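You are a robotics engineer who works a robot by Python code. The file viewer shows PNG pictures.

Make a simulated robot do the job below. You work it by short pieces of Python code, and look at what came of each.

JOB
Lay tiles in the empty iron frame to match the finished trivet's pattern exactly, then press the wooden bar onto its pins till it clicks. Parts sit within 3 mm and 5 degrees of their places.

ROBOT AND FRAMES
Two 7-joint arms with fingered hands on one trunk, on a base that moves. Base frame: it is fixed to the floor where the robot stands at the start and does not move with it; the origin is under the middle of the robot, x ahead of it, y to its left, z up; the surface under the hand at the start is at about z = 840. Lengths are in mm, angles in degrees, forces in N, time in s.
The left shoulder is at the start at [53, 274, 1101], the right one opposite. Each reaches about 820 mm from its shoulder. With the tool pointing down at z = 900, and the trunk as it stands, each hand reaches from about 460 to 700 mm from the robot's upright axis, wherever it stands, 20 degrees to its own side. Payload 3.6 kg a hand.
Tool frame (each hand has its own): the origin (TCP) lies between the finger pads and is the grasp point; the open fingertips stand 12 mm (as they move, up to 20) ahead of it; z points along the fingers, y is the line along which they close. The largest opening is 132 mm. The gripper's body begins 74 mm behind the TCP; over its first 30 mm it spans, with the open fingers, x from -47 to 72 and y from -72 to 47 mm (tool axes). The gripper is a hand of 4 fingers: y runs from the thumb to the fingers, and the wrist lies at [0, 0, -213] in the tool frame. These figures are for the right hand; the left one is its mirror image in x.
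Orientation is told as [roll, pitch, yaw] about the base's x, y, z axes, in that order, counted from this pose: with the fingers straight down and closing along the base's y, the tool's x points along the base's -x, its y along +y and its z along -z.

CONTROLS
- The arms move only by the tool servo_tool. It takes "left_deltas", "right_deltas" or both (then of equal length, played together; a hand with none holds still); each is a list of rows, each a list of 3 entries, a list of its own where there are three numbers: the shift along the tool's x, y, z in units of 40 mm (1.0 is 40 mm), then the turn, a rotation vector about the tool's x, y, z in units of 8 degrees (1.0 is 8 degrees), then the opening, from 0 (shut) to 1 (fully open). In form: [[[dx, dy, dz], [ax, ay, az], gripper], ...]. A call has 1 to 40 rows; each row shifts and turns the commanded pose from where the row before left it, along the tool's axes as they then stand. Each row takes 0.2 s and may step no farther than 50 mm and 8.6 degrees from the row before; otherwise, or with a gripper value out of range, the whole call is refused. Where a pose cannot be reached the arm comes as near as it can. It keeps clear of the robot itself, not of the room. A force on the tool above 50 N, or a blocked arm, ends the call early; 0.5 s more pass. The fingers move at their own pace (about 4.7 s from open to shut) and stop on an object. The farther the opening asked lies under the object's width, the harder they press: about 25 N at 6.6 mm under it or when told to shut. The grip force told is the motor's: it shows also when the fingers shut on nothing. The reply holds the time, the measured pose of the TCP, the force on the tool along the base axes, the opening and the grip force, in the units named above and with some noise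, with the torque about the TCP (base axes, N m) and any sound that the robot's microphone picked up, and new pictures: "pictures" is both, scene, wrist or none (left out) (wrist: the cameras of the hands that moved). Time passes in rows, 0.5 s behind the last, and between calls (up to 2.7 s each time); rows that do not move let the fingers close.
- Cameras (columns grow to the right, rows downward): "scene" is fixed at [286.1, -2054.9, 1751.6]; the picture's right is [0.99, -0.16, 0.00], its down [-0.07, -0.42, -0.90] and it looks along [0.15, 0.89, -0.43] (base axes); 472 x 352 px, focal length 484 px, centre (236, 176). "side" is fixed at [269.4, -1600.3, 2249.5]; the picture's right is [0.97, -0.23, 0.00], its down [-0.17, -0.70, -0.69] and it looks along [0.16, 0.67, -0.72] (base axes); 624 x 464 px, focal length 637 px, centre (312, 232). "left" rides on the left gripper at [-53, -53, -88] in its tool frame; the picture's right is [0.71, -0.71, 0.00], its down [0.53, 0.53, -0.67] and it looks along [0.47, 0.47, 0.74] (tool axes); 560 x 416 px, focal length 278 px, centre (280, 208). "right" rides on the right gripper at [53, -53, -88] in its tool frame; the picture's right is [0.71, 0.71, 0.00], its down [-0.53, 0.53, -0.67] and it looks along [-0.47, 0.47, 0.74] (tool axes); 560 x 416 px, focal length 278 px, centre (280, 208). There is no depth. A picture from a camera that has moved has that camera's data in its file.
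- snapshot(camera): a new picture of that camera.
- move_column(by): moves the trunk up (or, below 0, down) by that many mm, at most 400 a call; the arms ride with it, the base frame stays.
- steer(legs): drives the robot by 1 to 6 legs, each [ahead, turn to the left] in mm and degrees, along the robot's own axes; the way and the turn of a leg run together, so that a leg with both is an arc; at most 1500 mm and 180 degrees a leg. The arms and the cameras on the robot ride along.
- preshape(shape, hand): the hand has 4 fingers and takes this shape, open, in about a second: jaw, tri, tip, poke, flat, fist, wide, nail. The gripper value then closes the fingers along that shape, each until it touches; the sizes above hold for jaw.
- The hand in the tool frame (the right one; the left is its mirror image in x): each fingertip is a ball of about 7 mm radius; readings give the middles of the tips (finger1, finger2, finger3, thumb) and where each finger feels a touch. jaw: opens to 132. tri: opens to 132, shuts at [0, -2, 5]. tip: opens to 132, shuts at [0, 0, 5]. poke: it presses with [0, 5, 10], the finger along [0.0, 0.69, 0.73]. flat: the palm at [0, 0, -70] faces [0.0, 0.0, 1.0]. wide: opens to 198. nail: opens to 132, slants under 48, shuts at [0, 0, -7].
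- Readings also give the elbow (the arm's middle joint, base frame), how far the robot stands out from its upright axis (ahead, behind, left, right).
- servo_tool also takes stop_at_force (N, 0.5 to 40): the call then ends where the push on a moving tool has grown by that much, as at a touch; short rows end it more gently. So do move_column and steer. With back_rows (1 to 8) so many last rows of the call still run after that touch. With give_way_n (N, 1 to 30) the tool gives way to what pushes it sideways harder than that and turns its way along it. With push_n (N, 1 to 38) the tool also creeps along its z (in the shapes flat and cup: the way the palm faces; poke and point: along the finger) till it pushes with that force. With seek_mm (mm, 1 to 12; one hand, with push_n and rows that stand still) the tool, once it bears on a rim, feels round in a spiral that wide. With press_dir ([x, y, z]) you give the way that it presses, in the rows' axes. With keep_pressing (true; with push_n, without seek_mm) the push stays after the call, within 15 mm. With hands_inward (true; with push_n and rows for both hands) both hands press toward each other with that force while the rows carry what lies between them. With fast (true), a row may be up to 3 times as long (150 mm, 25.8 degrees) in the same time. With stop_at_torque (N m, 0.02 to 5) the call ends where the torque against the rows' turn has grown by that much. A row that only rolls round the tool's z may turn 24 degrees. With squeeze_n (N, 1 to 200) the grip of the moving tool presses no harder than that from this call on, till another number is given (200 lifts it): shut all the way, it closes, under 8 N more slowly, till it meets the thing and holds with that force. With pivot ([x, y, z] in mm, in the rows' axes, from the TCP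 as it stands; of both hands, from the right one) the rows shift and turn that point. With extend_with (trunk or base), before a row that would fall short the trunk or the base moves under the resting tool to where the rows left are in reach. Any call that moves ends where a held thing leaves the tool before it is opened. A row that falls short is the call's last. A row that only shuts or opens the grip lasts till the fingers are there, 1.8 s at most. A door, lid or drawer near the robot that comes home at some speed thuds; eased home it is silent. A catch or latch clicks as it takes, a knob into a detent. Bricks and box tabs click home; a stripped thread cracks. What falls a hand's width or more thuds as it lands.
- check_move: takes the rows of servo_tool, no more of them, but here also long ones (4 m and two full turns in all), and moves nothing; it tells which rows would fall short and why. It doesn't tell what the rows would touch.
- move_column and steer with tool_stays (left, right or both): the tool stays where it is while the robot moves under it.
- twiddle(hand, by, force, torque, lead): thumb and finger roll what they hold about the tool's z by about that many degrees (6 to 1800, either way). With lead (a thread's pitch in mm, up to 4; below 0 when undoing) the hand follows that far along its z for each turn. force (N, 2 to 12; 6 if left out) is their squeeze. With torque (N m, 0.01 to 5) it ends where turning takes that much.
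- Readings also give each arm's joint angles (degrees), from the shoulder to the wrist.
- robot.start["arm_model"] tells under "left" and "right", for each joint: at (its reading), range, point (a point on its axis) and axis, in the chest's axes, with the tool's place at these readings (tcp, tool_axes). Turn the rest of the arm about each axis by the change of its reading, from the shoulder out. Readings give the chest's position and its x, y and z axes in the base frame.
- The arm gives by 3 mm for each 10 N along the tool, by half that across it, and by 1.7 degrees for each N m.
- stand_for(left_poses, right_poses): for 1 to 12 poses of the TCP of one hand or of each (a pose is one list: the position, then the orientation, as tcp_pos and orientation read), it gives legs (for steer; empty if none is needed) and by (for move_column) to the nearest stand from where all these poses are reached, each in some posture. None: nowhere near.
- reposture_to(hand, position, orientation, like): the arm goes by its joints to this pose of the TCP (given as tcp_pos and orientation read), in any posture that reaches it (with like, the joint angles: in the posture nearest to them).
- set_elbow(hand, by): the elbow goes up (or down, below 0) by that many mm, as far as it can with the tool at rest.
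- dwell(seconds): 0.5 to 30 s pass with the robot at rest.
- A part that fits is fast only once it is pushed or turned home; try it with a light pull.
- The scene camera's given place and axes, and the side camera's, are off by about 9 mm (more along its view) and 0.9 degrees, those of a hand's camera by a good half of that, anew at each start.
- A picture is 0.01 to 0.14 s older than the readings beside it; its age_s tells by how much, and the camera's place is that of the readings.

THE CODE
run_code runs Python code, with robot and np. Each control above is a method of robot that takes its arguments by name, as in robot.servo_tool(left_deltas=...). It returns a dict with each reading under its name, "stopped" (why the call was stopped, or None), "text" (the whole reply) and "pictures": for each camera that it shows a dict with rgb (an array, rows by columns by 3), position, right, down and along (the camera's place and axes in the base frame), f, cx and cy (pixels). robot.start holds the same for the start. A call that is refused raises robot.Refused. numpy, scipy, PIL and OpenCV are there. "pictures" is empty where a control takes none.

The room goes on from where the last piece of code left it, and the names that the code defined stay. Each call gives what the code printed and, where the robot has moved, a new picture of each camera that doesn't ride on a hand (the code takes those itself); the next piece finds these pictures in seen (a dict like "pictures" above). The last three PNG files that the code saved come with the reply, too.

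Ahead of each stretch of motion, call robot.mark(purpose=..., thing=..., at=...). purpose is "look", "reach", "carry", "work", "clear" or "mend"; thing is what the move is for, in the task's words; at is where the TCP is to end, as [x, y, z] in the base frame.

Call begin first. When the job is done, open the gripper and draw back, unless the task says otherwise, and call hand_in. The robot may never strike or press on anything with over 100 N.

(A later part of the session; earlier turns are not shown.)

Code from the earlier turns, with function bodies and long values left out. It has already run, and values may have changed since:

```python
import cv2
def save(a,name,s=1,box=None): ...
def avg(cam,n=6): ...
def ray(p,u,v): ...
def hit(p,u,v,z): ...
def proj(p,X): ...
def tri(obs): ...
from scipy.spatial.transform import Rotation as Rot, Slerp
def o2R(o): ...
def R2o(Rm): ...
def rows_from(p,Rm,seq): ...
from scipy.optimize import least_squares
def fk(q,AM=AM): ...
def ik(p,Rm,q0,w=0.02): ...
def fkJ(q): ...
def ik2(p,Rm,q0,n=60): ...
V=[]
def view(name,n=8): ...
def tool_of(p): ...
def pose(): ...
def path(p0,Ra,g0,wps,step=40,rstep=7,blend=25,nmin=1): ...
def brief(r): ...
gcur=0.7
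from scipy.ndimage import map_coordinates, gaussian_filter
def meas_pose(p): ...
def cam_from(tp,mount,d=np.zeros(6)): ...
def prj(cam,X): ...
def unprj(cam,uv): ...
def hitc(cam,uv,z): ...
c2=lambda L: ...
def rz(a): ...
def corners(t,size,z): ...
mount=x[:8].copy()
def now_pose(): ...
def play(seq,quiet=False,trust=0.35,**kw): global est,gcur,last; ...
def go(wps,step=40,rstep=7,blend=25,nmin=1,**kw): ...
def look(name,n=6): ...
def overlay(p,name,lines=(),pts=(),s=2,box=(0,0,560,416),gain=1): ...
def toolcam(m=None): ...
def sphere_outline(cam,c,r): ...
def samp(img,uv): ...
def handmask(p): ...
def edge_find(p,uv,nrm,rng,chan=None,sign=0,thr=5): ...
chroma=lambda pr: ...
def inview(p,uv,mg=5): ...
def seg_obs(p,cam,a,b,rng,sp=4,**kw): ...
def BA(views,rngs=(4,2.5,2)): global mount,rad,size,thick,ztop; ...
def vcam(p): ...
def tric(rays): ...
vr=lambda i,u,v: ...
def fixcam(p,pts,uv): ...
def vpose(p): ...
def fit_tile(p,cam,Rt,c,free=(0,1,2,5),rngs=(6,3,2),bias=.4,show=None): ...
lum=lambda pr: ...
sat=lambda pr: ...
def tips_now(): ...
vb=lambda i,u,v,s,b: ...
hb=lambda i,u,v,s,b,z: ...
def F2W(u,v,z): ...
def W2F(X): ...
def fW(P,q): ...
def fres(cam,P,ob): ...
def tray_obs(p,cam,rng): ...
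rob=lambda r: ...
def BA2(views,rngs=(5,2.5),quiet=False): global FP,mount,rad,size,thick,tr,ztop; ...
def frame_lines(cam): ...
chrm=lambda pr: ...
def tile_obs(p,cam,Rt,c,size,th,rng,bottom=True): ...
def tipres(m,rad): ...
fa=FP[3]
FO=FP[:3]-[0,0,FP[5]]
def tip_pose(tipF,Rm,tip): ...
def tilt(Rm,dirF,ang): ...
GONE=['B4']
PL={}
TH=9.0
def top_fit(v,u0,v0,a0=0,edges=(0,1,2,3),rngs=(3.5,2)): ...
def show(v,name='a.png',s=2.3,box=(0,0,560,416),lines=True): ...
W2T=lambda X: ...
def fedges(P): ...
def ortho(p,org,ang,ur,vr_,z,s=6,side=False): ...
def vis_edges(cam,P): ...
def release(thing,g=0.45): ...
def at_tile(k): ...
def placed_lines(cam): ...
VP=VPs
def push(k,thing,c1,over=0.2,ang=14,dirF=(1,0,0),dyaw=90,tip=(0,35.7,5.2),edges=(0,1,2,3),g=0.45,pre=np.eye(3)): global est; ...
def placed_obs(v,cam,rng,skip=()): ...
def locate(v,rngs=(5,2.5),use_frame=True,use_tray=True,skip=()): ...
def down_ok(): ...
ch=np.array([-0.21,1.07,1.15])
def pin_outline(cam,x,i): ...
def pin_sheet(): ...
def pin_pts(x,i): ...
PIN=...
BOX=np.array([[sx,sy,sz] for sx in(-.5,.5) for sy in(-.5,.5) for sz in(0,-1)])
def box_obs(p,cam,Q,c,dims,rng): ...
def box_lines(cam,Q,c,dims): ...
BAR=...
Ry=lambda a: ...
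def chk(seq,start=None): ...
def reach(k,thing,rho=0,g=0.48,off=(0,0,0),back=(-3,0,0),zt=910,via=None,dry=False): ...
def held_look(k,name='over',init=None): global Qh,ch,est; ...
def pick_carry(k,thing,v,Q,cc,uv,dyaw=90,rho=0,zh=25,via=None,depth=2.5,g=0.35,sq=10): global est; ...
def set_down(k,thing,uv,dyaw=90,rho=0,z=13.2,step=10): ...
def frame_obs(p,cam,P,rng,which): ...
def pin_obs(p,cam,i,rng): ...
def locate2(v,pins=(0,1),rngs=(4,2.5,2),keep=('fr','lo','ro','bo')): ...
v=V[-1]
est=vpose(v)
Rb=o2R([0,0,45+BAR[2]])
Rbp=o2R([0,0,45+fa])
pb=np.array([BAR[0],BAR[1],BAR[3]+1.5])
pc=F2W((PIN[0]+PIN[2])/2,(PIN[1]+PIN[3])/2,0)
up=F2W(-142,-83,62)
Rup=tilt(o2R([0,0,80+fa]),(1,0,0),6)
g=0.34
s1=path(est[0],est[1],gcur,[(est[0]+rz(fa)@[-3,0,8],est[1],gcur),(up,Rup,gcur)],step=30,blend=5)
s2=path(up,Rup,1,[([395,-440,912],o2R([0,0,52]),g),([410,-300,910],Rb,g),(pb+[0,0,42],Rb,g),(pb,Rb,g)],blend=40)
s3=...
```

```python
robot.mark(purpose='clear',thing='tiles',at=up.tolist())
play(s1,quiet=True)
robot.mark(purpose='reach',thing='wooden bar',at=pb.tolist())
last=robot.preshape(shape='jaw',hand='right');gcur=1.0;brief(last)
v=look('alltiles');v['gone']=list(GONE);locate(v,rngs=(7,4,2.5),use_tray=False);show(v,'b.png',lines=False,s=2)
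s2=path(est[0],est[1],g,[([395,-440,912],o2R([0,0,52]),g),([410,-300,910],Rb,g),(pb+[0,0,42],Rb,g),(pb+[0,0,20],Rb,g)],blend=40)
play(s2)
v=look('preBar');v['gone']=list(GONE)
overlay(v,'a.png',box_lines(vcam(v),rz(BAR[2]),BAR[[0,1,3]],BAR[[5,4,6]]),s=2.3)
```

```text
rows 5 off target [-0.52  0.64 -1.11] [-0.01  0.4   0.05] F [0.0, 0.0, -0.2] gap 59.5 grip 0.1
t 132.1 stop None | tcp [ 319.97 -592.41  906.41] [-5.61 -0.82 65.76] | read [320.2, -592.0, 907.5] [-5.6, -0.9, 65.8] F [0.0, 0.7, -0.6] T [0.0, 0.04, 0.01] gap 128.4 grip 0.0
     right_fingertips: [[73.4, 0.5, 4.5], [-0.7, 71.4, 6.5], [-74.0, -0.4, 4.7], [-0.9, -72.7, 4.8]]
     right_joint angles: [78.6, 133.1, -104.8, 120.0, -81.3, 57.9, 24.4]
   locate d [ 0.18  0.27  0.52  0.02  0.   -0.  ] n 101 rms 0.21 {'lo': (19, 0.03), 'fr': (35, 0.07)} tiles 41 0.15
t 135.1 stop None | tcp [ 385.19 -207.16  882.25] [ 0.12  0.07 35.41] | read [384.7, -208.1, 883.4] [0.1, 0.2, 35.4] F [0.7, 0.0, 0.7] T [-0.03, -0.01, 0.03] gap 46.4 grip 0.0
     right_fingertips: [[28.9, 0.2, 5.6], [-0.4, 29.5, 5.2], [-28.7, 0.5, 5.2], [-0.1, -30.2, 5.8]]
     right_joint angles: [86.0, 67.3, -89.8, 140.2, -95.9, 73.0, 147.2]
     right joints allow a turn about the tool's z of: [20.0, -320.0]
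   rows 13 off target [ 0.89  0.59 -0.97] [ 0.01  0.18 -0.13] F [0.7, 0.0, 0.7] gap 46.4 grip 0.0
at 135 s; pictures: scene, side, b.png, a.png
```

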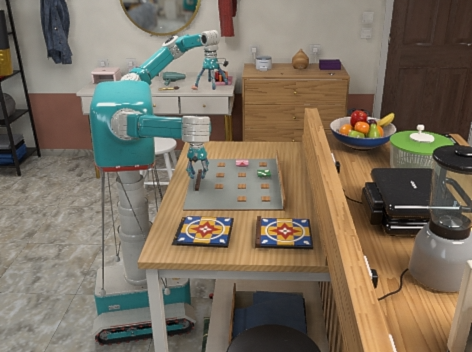

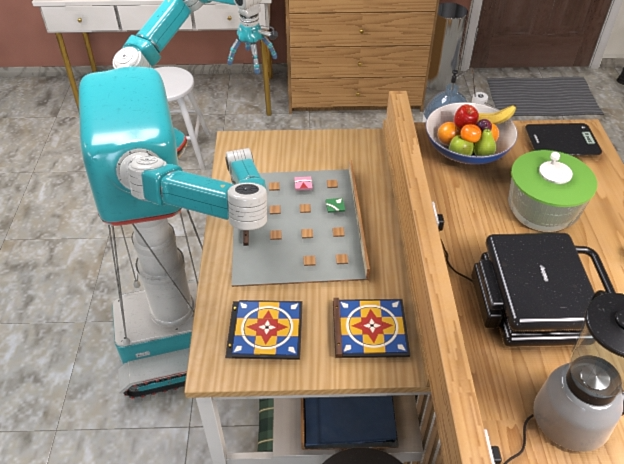

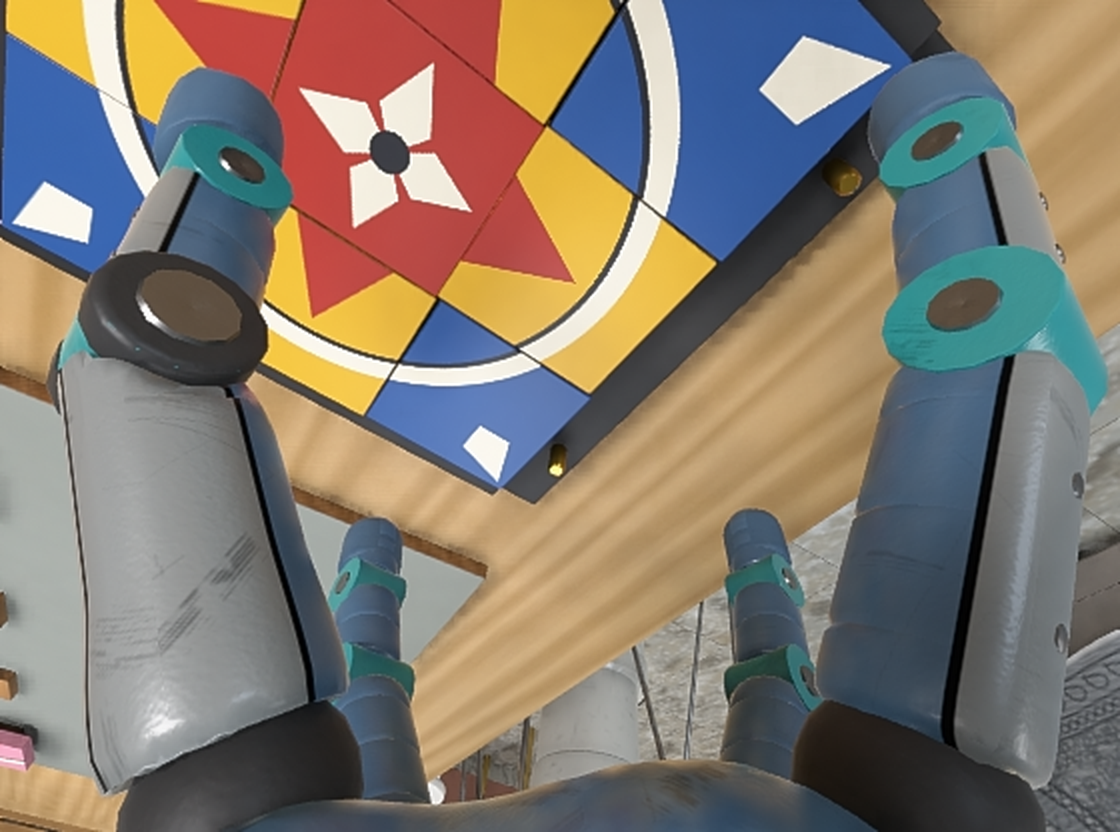

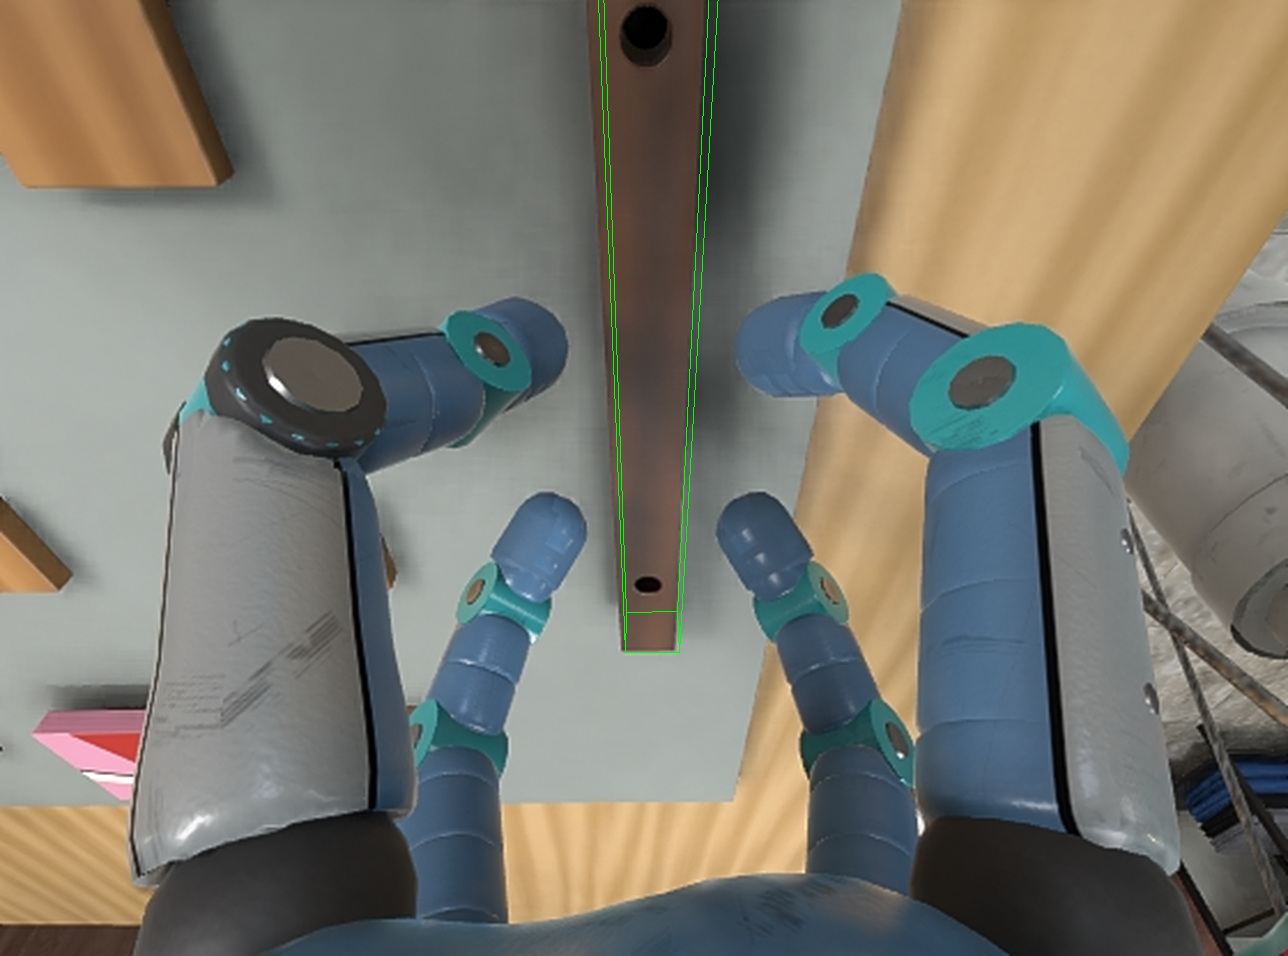

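```python
BD=BAR[[5,4,6]].copy();HR=3.5;HS=60.1
def hole_obs(p,cam,Q,c,rng,which=(-1,1)):
    out=[]
    for sg in which:
        for t in np.linspace(0,2*np.pi,24,endpoint=False):
            q=np.array([HR*np.cos(t),sg*HS+HR*np.sin(t),0]);q2=np.array([HR*np.cos(t+.05),sg*HS+HR*np.sin(t+.05),0])
            uv=prj(cam,c+Q@q);tg=prj(cam,c+Q@q2)-uv;tg/=np.linalg.norm(tg);nr=np.array([-tg[1],tg[0]])
            if nr@(uv-prj(cam,c+Q@[0,sg*HS,0]))<0: nr=-nr
            if not (3<uv[0]<556 and 3<uv[1]<412): continue
            e=edge_find(p,uv,nr,rng,chan=lambda pr:pr[...,0],sign=1,thr=8)
            if e is not None: out.append((q,e,nr))
    return out
def fit_bar(p,cam,Q0,c0,free=(0,1,2,5),rngs=(7,4,2),name=None,prior=None):
    x=np.zeros(6);free=list(free)
    mk=lambda x:(Q0@Rot.from_rotvec(x[3:],degrees=True).as_matrix(),c0+Q0@x[:3])
    for rng in rngs:
        o=box_obs(p,cam,*mk(x),BD,rng);h=[np.array(z) for z in zip(*hole_obs(p,cam,*mk(x),min(rng,4)))]
        o=[np.r_[o[0]*BD,h[0]],np.r_[o[1],h[1]],np.r_[o[2],h[2]]]
        def f(y):
            xx=x.copy();xx[free]=y;Q,c=mk(xx)
            return np.r_[((prj(cam,o[0]@Q.T+c)-o[1])*o[2]).sum(1),xx*(prior if prior is not None else 0)]
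        s=least_squares(f,x[free],loss='cauchy',f_scale=max(.5,rng/4));x[free]=s.x
    Q,c=mk(x);th=np.linspace(0,2*np.pi,30)
    p['bar']=(box_lines(cam,Q,c,BD)+[prj(cam,c+np.c_[HR*np.cos(th),sg*HS+HR*np.sin(th),0*th]@Q.T) for sg in(-1,1)],o[1])
    if name: overlay(p,name,*p['bar'],s=2.3,gain=1.3)
    return Q,c,x,round(float(np.median(np.abs(s.fun))),2)
Q,c,x,e=fit_bar(v,vcam(v),rz(BAR[2]),BAR[[0,1,3]]);print(c,x,e)
est=vpose(v);ang=Rot.from_matrix(Q).as_rotvec(degrees=True)[2];Rb=o2R([0,0,45+ang]);pb=c-Rb@[.3,.3,1.3]
go([(pb,Rb,0.3)],step=16,quiet=True)
v=look('atBar');v['gone']=list(GONE)
Q,c,x,e=fit_bar(v,vcam(v),Q,c,name='a.png');a,B=vpose(v);print(c,x,e,'rel (bar axes)',(c-a)@Q,R2o(B)-[0,0,45+Rot.from_matrix(Q).as_rotvec(degrees=True)[2]],last['right_fingertips'])
```

```text
[ 385.65 -208.43  861.88] [ 1.6   0.06 -0.42  0.    0.    0.12] 0.15
   rows 4 off target [ 1.18 -0.69  0.19] [ 0.04  0.16 -0.28] F [0.0, 1.0, 0.1] gap 39.3 grip 0.0
[ 386.25 -208.11  862.48] [ 0.54  0.41  0.6   0.    0.   -0.01] 0.17 rel (bar axes) [-1.16  0.9  -0.88] [ 0.12  0.11 -0.27] [[24.9, -0.6, 4.6], [-0.5, 26.4, 4.8], [-24.9, -0.4, 5.1], [0.0, -26.7, 5.2]]
at 136 s; pictures: scene, side, a.png
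```

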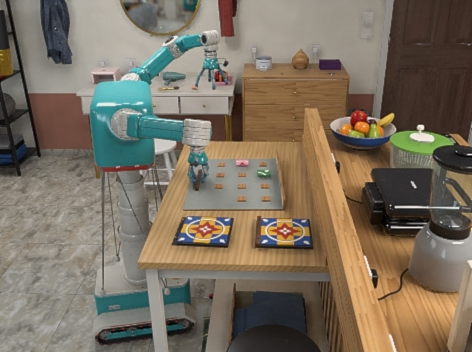

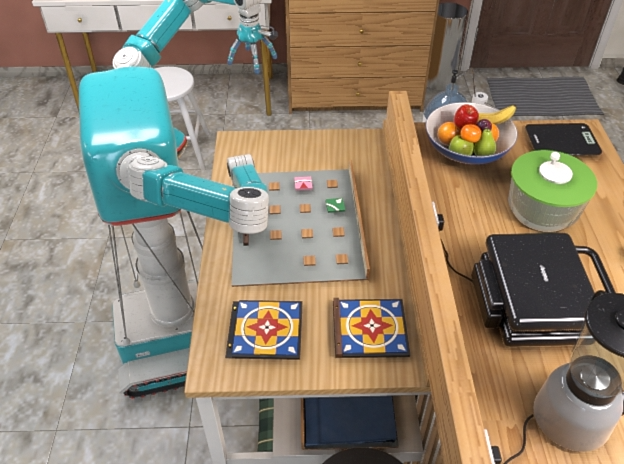

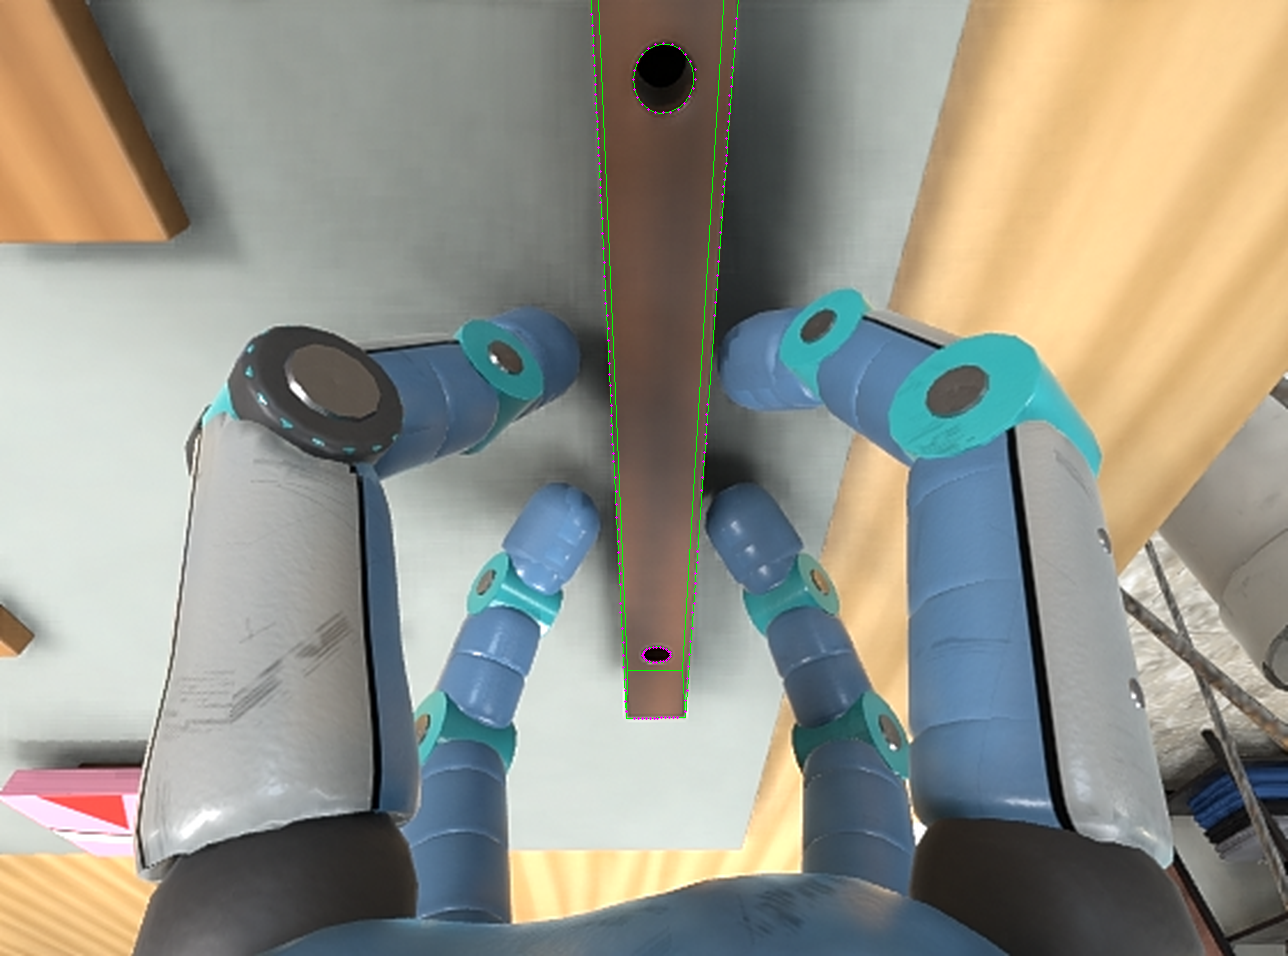

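```python
est=vpose(v);pb=c-Rb@[.3,.3,1.2]
robot.mark(purpose='reach',thing='wooden bar',at=pb.tolist())
play([(pb,Rb,gcur),(pb,Rb,0.1)],squeeze_n=16)
v=look('gripBar');v['gone']=list(GONE)
Qb0=Rb.T@Q
Qb,cb,x,e=fit_bar(v,toolcam(),Qb0,np.array([.3,.3,1.2]),free=(0,1,2,3,5),name='a.png');print(cb,x,e)
```

```text
t 137.5 stop None | tcp [ 385.7  -207.97  862.36] [-0.24 -0.2  35.92] | read [385.8, -207.6, 865.1] [-0.2, -0.2, 35.9] F [0.5, 0.5, -0.4] T [-0.02, 0.01, 0.0] gap 24.5 grip 15.8
     right_fingertips: [[17.1, 0.0, 4.1], [0.5, 16.8, 4.0], [-16.4, -1.1, 3.8], [0.5, -15.5, 3.9]]
     right_touch: [[14.8, -2.9, 6.3], [-3.9, 15.7, 4.7], [-14.5, 2.9, 6.6], [3.2, -14.0, 3.8]]
     right_joint angles: [83.3, 65.9, -91.2, 139.4, -100.4, 72.2, 147.7]
     right joints allow a turn about the tool's z of: [20.0, -320.0]
   rows 2 off target [-0.91  0.4   0.05] [-0.06 -0.29  0.25] F [0.5, 0.5, -0.4] gap 24.5 grip 15.8
[-0.14  0.39 -0.81] [0.25 0.38 2.01 0.57 0.   0.03] 0.13
at 138 s; pictures: scene, side, a.png
```

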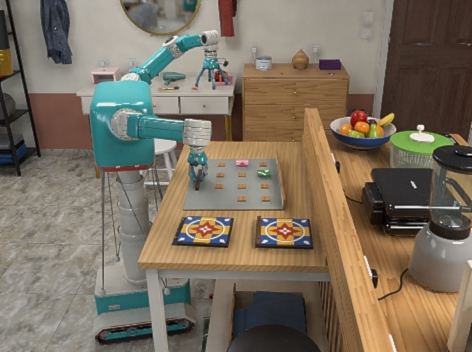

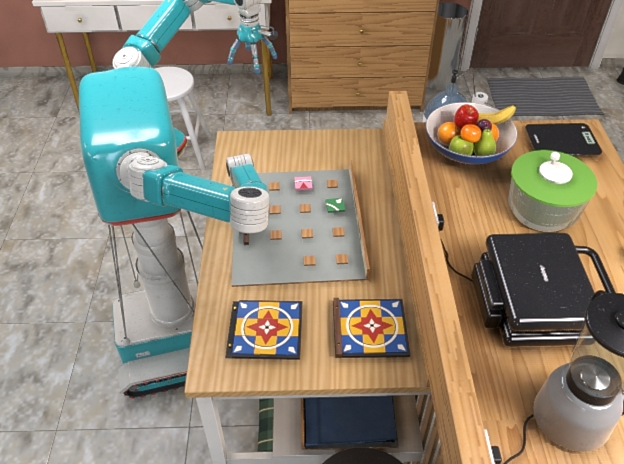

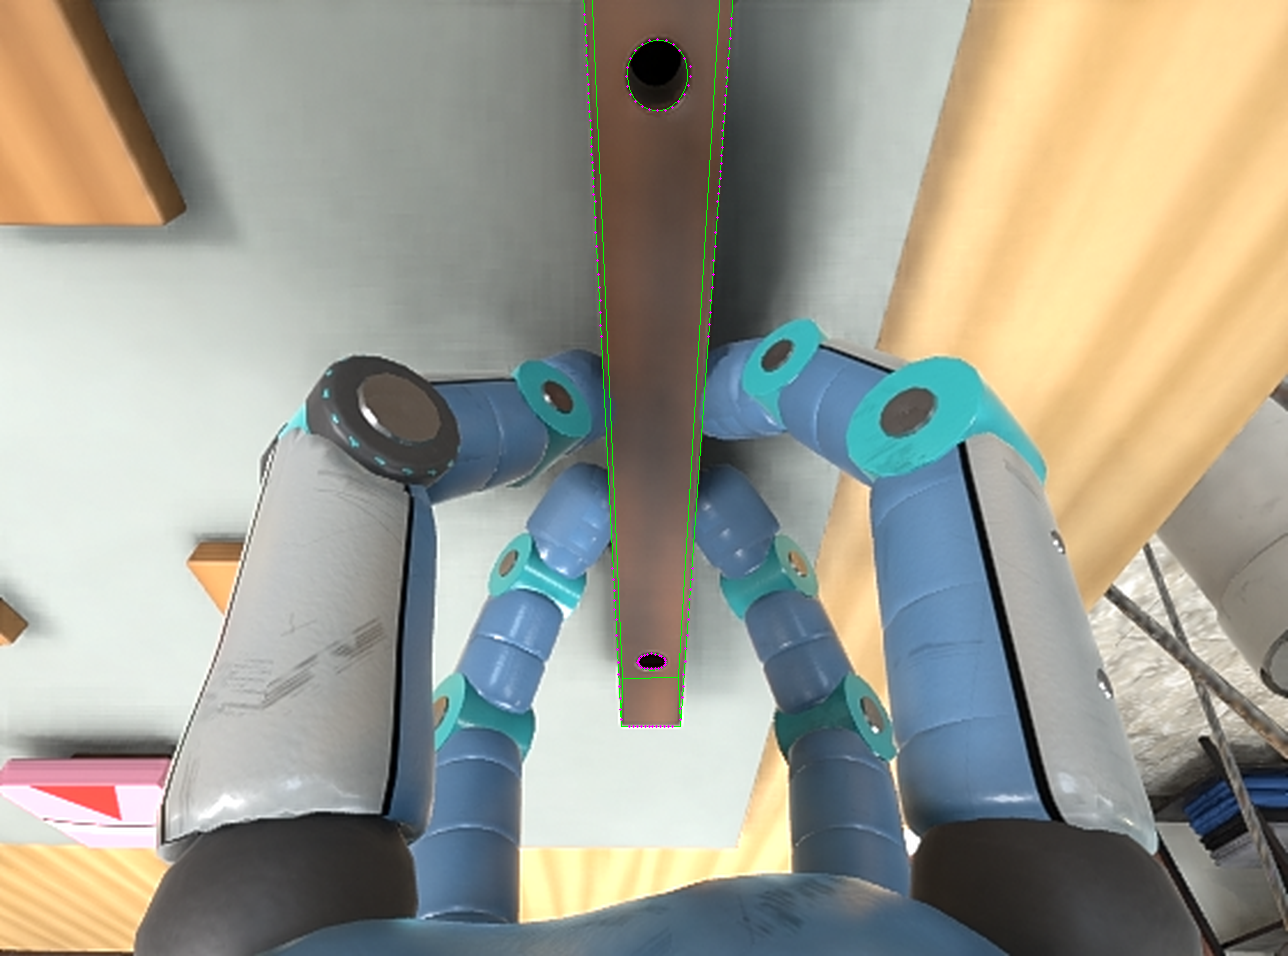

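```python
Rbp=rz(fa)@Qb.T
tg=pc+[0,0,34.5]-Rbp@cb
robot.mark(purpose='carry',thing='wooden bar',at=(tg-[0,0,12]).tolist())
seq=path(est[0],est[1],gcur,[(est[0]+[0,0,35],est[1],gcur),([408,-300,903],est[1],gcur),([378,-450,903],Rbp,gcur),(pc+[0,0,52],Rbp,gcur),(tg,Rbp,gcur)],blend=40,step=36)
ck=chk(seq);print(ck);assert 'every row' in ck
play(seq)
def bar_look(name):
    global est,Qb,cb
    v=look(name,8);v['gone']=list(GONE)
    Qb,cb,x,e=fit_bar(v,toolcam(),Qb,cb,free=(0,1,2,3,5),rngs=(3,2),prior=np.array([1,1,3,3,1,1]));print('   bar in hand',cb,x,e)
    v['mask']=cv2.erode(handmask(v),np.ones((5,5),np.uint8))
    X=cb+(BOX*(BD+[3,3,0]))@Qb.T
    cv2.fillConvexPoly(v['mask'],cv2.convexHull(prj(toolcam(),X).astype(np.int32)),1)
    return v
v=bar_look('overBar')
of=locate(v,rngs=(7,4,2.5),use_tray=False);a,B=vpose(v)
print('holes',[W2F(a+B@(cb+Qb@[0,sg*HS,-15])) for sg in (1,-1)],PIN)
overlay(v,'a.png',frame_lines(vcam(v))+placed_lines(vcam(v))+[pin_outline(vcam(v),PIN,i) for i in (0,1)],[o[2] for o in of],s=2.3,gain=1.2)
overlay(v,'b.png',s=10,box=(235,0,345,80),gain=2)
```

```text
every row is in reach
t 141.0 stop None | tcp [ 285.77 -584.67  879.24] [-0.56  0.6  30.93] | read [287.5, -585.3, 879.4] [-0.6, 0.5, 30.9] F [-0.2, 0.1, -0.6] T [-0.03, 0.05, -0.01] gap 24.5 grip 16.3
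     right_fingertips: [[17.1, 0.0, 4.1], [0.5, 16.8, 4.0], [-16.4, -1.1, 3.8], [0.5, -15.5, 3.9]]
     right_touch: [[15.6, -4.0, 5.1], [-2.4, 14.1, 5.5], [-14.6, 2.8, 5.4], [2.6, -13.6, 4.3]]
     right_joint angles: [74.9, 132.3, -107.9, 121.6, -82.9, 56.8, 60.1]
     right joints allow a turn about the tool's z of: [110.0, -230.0]
   rows 15 off target [-0.79  0.47 -0.66] [-0.23  0.04  0.31] F [-0.2, 0.1, -0.6] gap 24.5 grip 16.3
   bar in hand [-0.2   0.46 -0.83] [-0.01  0.09  0.02 -0.12  0.   -0.01] 0.15
   locate d [0. 0. 0. 0. 0. 0.] n 6 rms 0.00 {} tiles 0 
holes [array([-177.28,  -23.24,   18.49]), array([-176.65, -143.44,   19.23])] [-175.97  -23.43 -176.18 -143.77    2.89   11.05]
at 141 s; pictures: scene, side, a.png, b.png
```

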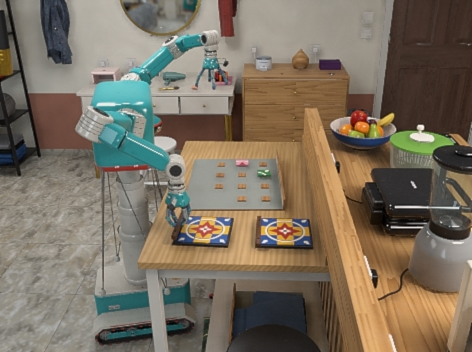

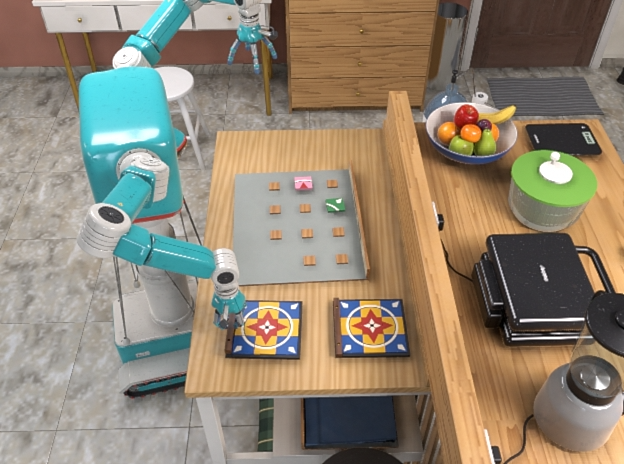

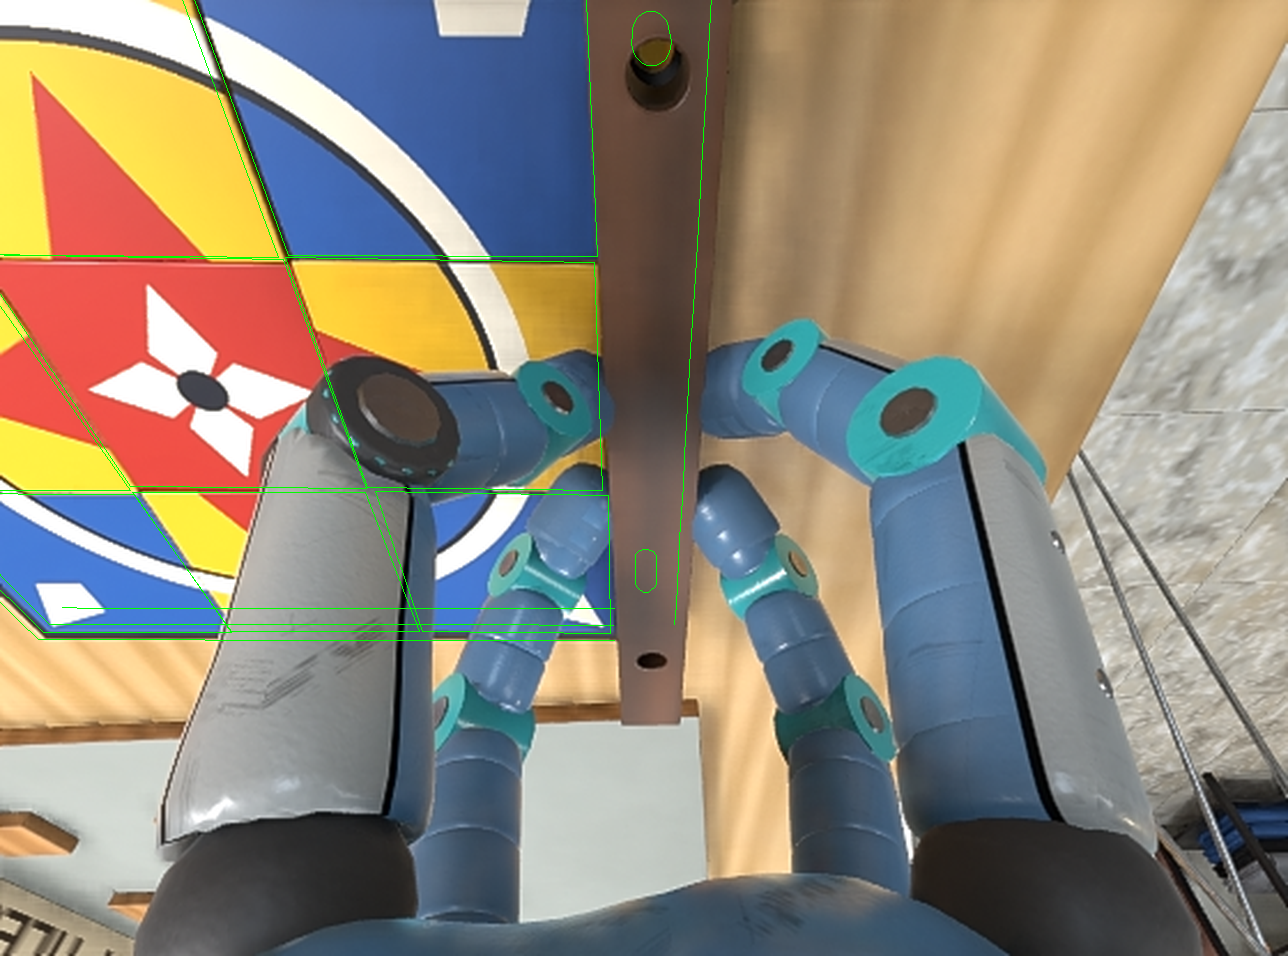

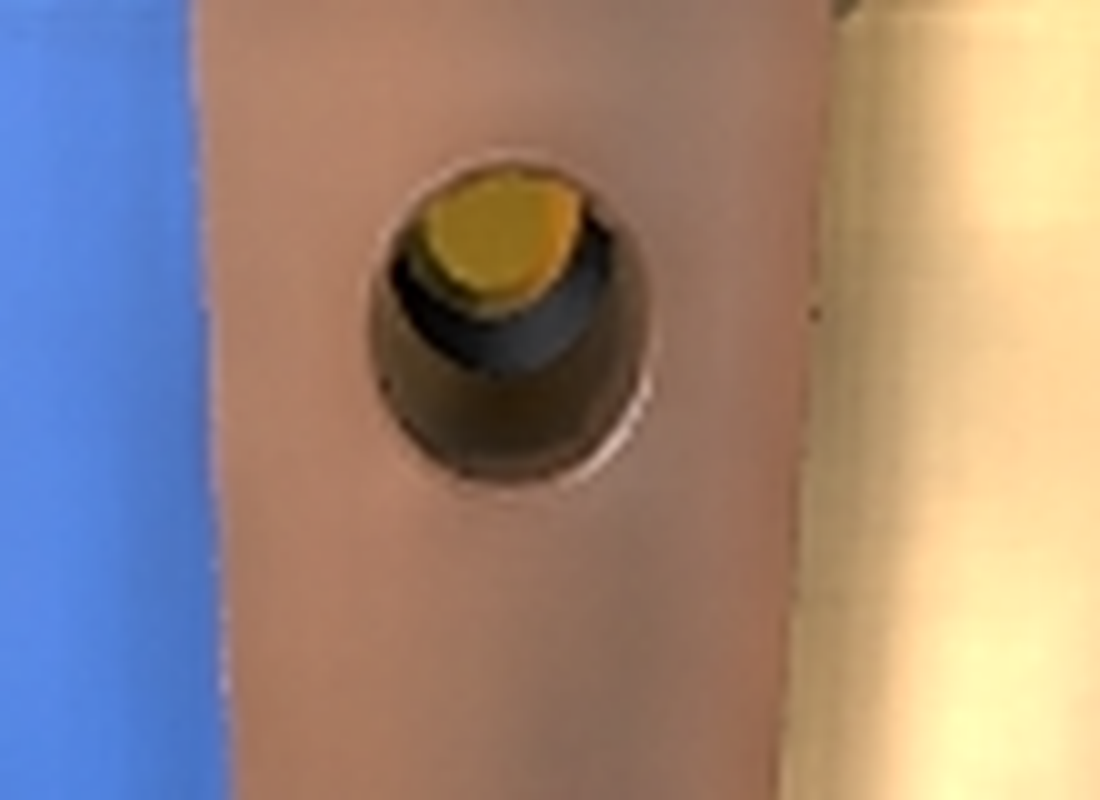

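```python
ref=[p for p in V if p['name']=='alltiles'][0];locate2(ref)
def feat(p,sg):
    a=np.log(p['rgb']+25)
    return np.stack([gaussian_filter(a[...,c],sg)-gaussian_filter(a[...,c],sg*2.5) for c in range(3)],-1)
def plane_locate(v,pinpx=None):
    U,W_=np.meshgrid(np.arange(-163,-4,.7),np.arange(-163,-4,.7));X=FO+np.c_[U.ravel(),W_.ravel(),np.full(U.size,TH)]@rz(fa).T
    ok=np.ones(len(X),bool)
    for p in (ref,v):
        uv=prj(vcam(p),X);m=cv2.dilate(p['mask'],np.ones((7,7),np.uint8));ins=(uv[:,0]>6)&(uv[:,0]<553)&(uv[:,1]>6)&(uv[:,1]<409)
        ok&=ins&(m[uv[:,1].clip(0,415).astype(int),uv[:,0].clip(0,559).astype(int)]==0)
    X=X[ok]
    for sg in (2,1):
        a=samp(feat(ref,sg),prj(vcam(ref),X));F=feat(v,sg*1.2);sel=np.abs(a).max(1)>.02;Xs=X[sel];a=a[sel];w=60/np.linalg.norm(a)
        def f(d):
            c=cam_from(v['tp'],mount,d)
            r=[((samp(F,prj(c,Xs))-a)*w).ravel(),d/VP]
            if pinpx is not None: r.append((prj(c,F2W(PIN[2],PIN[3],11))-pinpx)/.4)
            return np.concatenate(r)
        s=least_squares(lambda y:f(y-1),v['d']+1,diff_step=1e-3);v['d']=s.x-1
    print('   plane d',v['d'],len(Xs),'unexplained',(np.linalg.norm(s.fun[:-8])/60).round(2),'pin px',prj(vcam(v),F2W(PIN[2],PIN[3],11)))
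def holes(v):
    a,B=vpose(v);H=np.array([W2F(a+B@(cb+Qb@[0,sg*HS,-15])) for sg in (1,-1)])
    print('   holes - pins',(H-np.c_[PIN[:4].reshape(2,2),[0,0]]).round(2).tolist(),'bar tilt',Rot.from_matrix(rz(fa).T@B@Qb).as_rotvec(degrees=True));return H
plane_locate(v);holes(v)
plane_locate(v,(283.5,22.5));holes(v)
```

```text
locate2 d [ 0.07 -0.42  0.95  0.02 -0.03  0.04] n 105 rms 0.48 {'lo': (19, 0.24), 'fr': (35, -0.08), 'ro': (1, -0.67)}
   plane d [ 0.31 -0.78  0.52 -0.14 -0.07 -0.08] 2726 unexplained 0.29 pin px [284.11  21.11]
   holes - pins [[-0.71, -0.52, 18.9], [-0.05, -0.38, 19.87]] bar tilt [-0.47 -0.12  0.22]
   plane d [ 0.3  -0.81  0.58 -0.15 -0.02 -0.07] 2704 unexplained 0.29 pin px [284.1   21.22]
   holes - pins [[-0.74, -0.56, 18.93], [-0.04, -0.42, 19.96]] bar tilt [-0.49 -0.07  0.23]
at 141 s; pictures: none, as the robot has not moved
```

```python
est=vpose(v)
Rbp=rz(fa)@Qb.T
tg=pc+rz(fa)@[-0.15,-0.1,15+7.0]-Rbp@cb
robot.mark(purpose='carry',thing='wooden bar',at=tg.tolist())
go([(tg+[0,0,7],Rbp,gcur),(tg,Rbp,gcur)],step=5,blend=2,stop_at_force=5)
v=bar_look('downBar');plane_locate(v);holes(v)
overlay(v,'a.png',s=2.3,gain=1.2)
overlay(v,'b.png',s=10,box=(235,0,345,80),gain=2)
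```

```text
t 142.5 stop None | tcp [ 289.22 -584.63  867.21] [-0.16  0.26 30.77] | read [288.6, -586.0, 867.1] [-0.1, 0.3, 31.0] F [-1.3, 0.5, 0.2] T [0.01, 0.02, -0.01] gap 24.5 grip 16.0
     right_fingertips: [[17.1, 0.0, 4.1], [0.5, 16.8, 4.0], [-16.4, -1.1, 3.8], [0.5, -15.5, 3.9]]
     right_touch: [[14.0, -3.1, 6.2], [-2.0, 14.1, 5.0], [-14.6, 3.1, 6.1], [3.4, -14.3, 3.7]]
     right_joint angles: [74.2, 130.6, -109.6, 120.8, -83.0, 54.3, 60.2]
     right joints allow a turn about the tool's z of: [110.0, -230.0]
   rows 5 off target [ 1.66  0.29 -0.3 ] [0.18 0.07 0.26] F [-1.3, 0.5, 0.2] gap 24.5 grip 16.0
   bar in hand [-0.18  0.43 -0.77] [ 0.   -0.03 -0.06  0.08  0.   -0.04] 0.18
   plane d [-1.07 -0.35  0.86 -0.21 -0.03 -0.08] 2270 unexplained 0.34 pin px [287.26  25.59]
   holes - pins [[0.19, -0.1, 7.54], [0.69, 0.04, 7.45]] bar tilt [0.04 0.02 0.14]
at 142 s; pictures: scene, side, a.png, b.png
```

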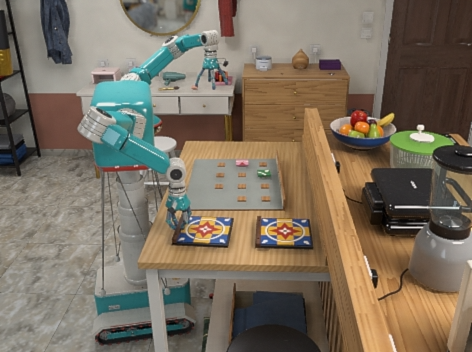

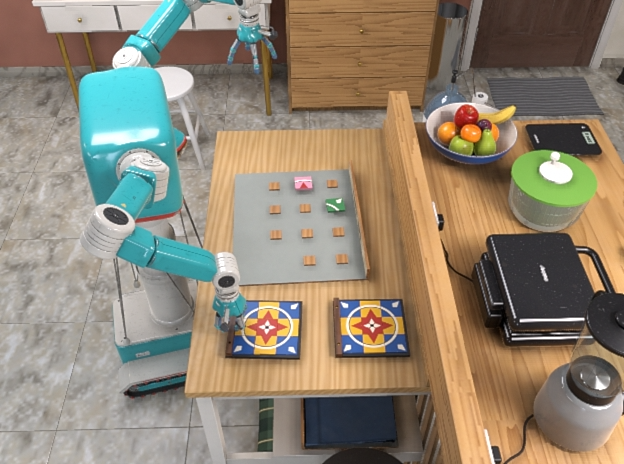

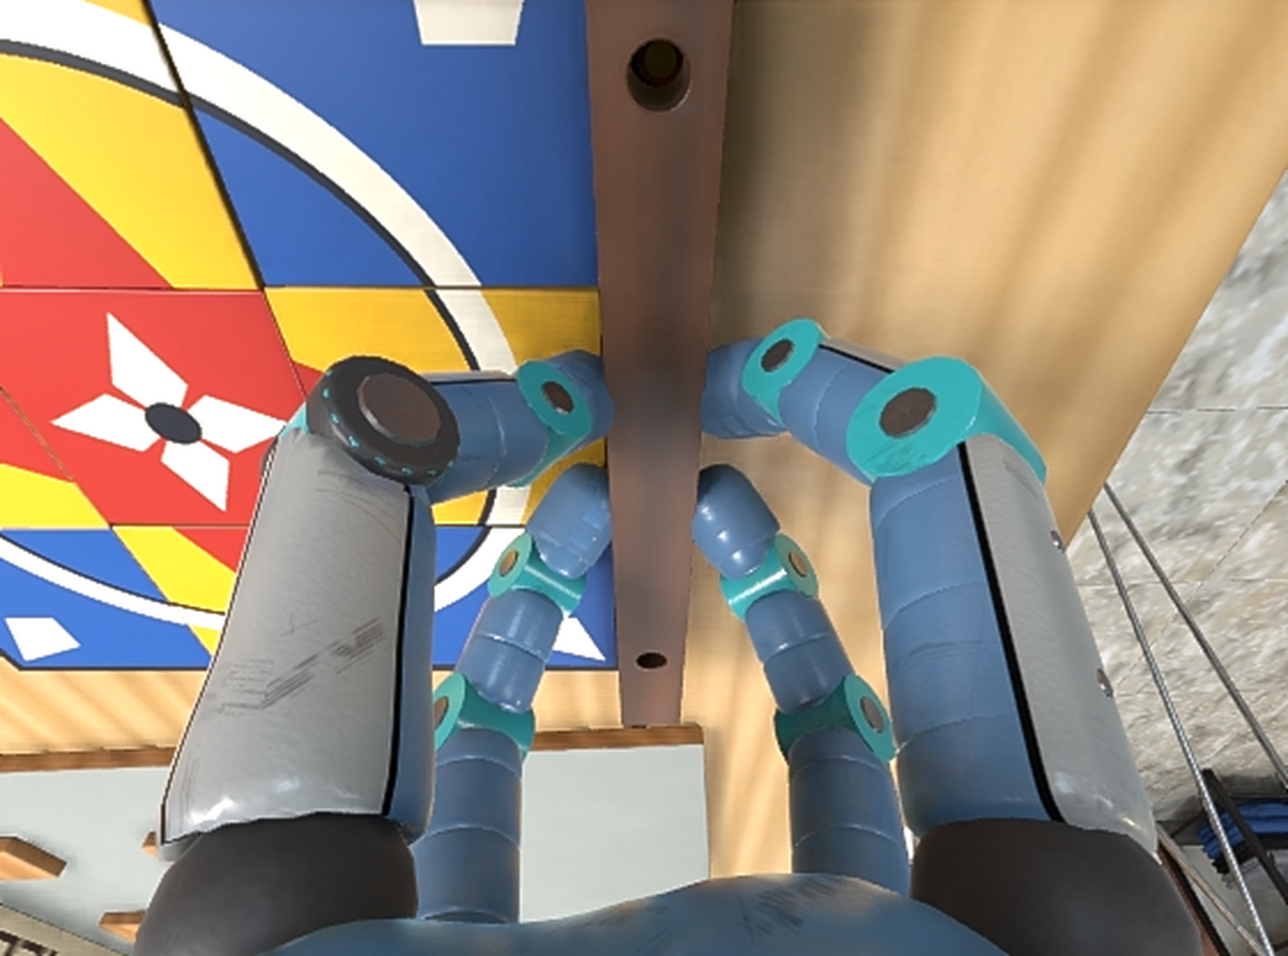

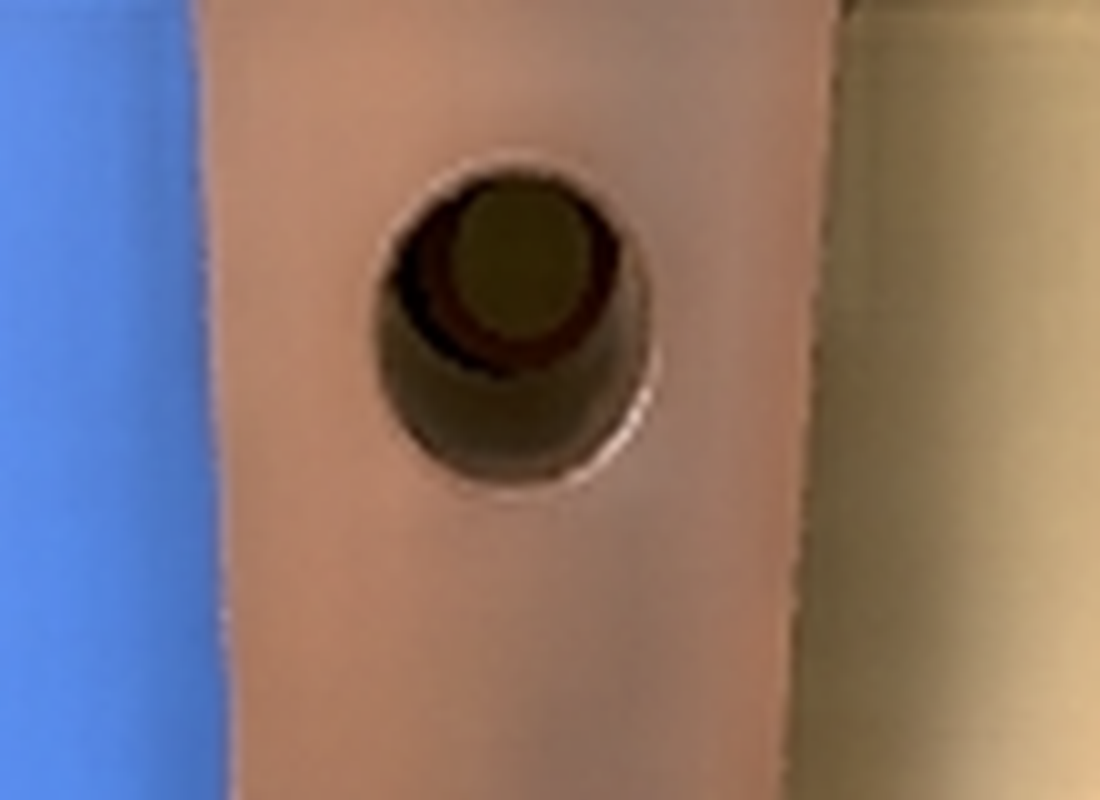

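```python
est=vpose(v)
Rpr=o2R([0,0,45+fa]);ph=pc+[0,0,38.5]
robot.mark(purpose='reach',thing='wooden bar',at=(pc+[0,0,31]).tolist())
seq=[(est[0],est[1],0.27)]+path(est[0],est[1],0.27,[(ph,Rpr,0.27)],step=16)+[(ph,Rpr,0.0)]
play(seq,squeeze_n=200)
def seat_look(name,z0=19):
    global est
    v=look(name,8);v['gone']=list(GONE)
    hm=cv2.erode(handmask(v),np.ones((5,5),np.uint8));v['mask']=hm.copy()
    X=pc+[0,0,z0+2]+(BOX*(BD+[4,3,0]))@rz(fa).T
    cv2.fillConvexPoly(v['mask'],cv2.convexHull(prj(vcam(v),X).astype(np.int32)),1)
    plane_locate(v);v['mask']=hm;est=vpose(v)
    Q,c,x,e=fit_bar(v,vcam(v),rz(fa),pc+[0,0,z0],free=(0,1,2,3,5),rngs=(7,4,3,2),name='a.png',prior=np.array([.5,3,0,0,0,.5]))
    print('   tcp F',W2F(est[0]),'bar top F',W2F(c),'at holes',[W2F(c+Q@[0,sg*HS,0]) for sg in (1,-1)],x[3:],e)
    return v
v=seat_look('relBar')
```

```text
t 146.0 stop None | tcp [ 288.04 -584.47  884.84] [ 0.15 -0.11 30.32] | read [288.8, -585.6, 884.4] [0.2, 0.0, 30.4] F [0.6, 0.3, 0.9] T [0.02, -0.02, 0.04] gap 0.0 grip 2.8
     right_fingertips: [[6.8, 0.0, 6.6], [0.1, 6.7, 5.7], [-8.0, 0.4, 6.9], [-0.7, -5.6, 6.4]]
     right_joint angles: [74.6, 132.8, -106.8, 121.1, -80.7, 57.5, 58.8]
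     right joints allow a turn about the tool's z of: [110.0, -230.0]
   rows 5 off target [ 1.07  0.01 -0.16] [ 0.18  0.04 -0.26] F [0.6, 0.3, 0.9] gap 0.0 grip 2.8
   plane d [-1.44 -0.74  0.87 -0.01  0.08  0.06] 3793 unexplained 0.43 pin px [282.41  17.35]
   tcp F [-176.25  -84.39   39.21] bar top F [-175.87  -84.53   19.59] at holes [array([-175.94,  -24.46,   17.72]), array([-175.8 , -144.6 ,   21.45])] [-1.78  0.    0.06] 0.31
at 146 s; pictures: scene, side, a.png
```

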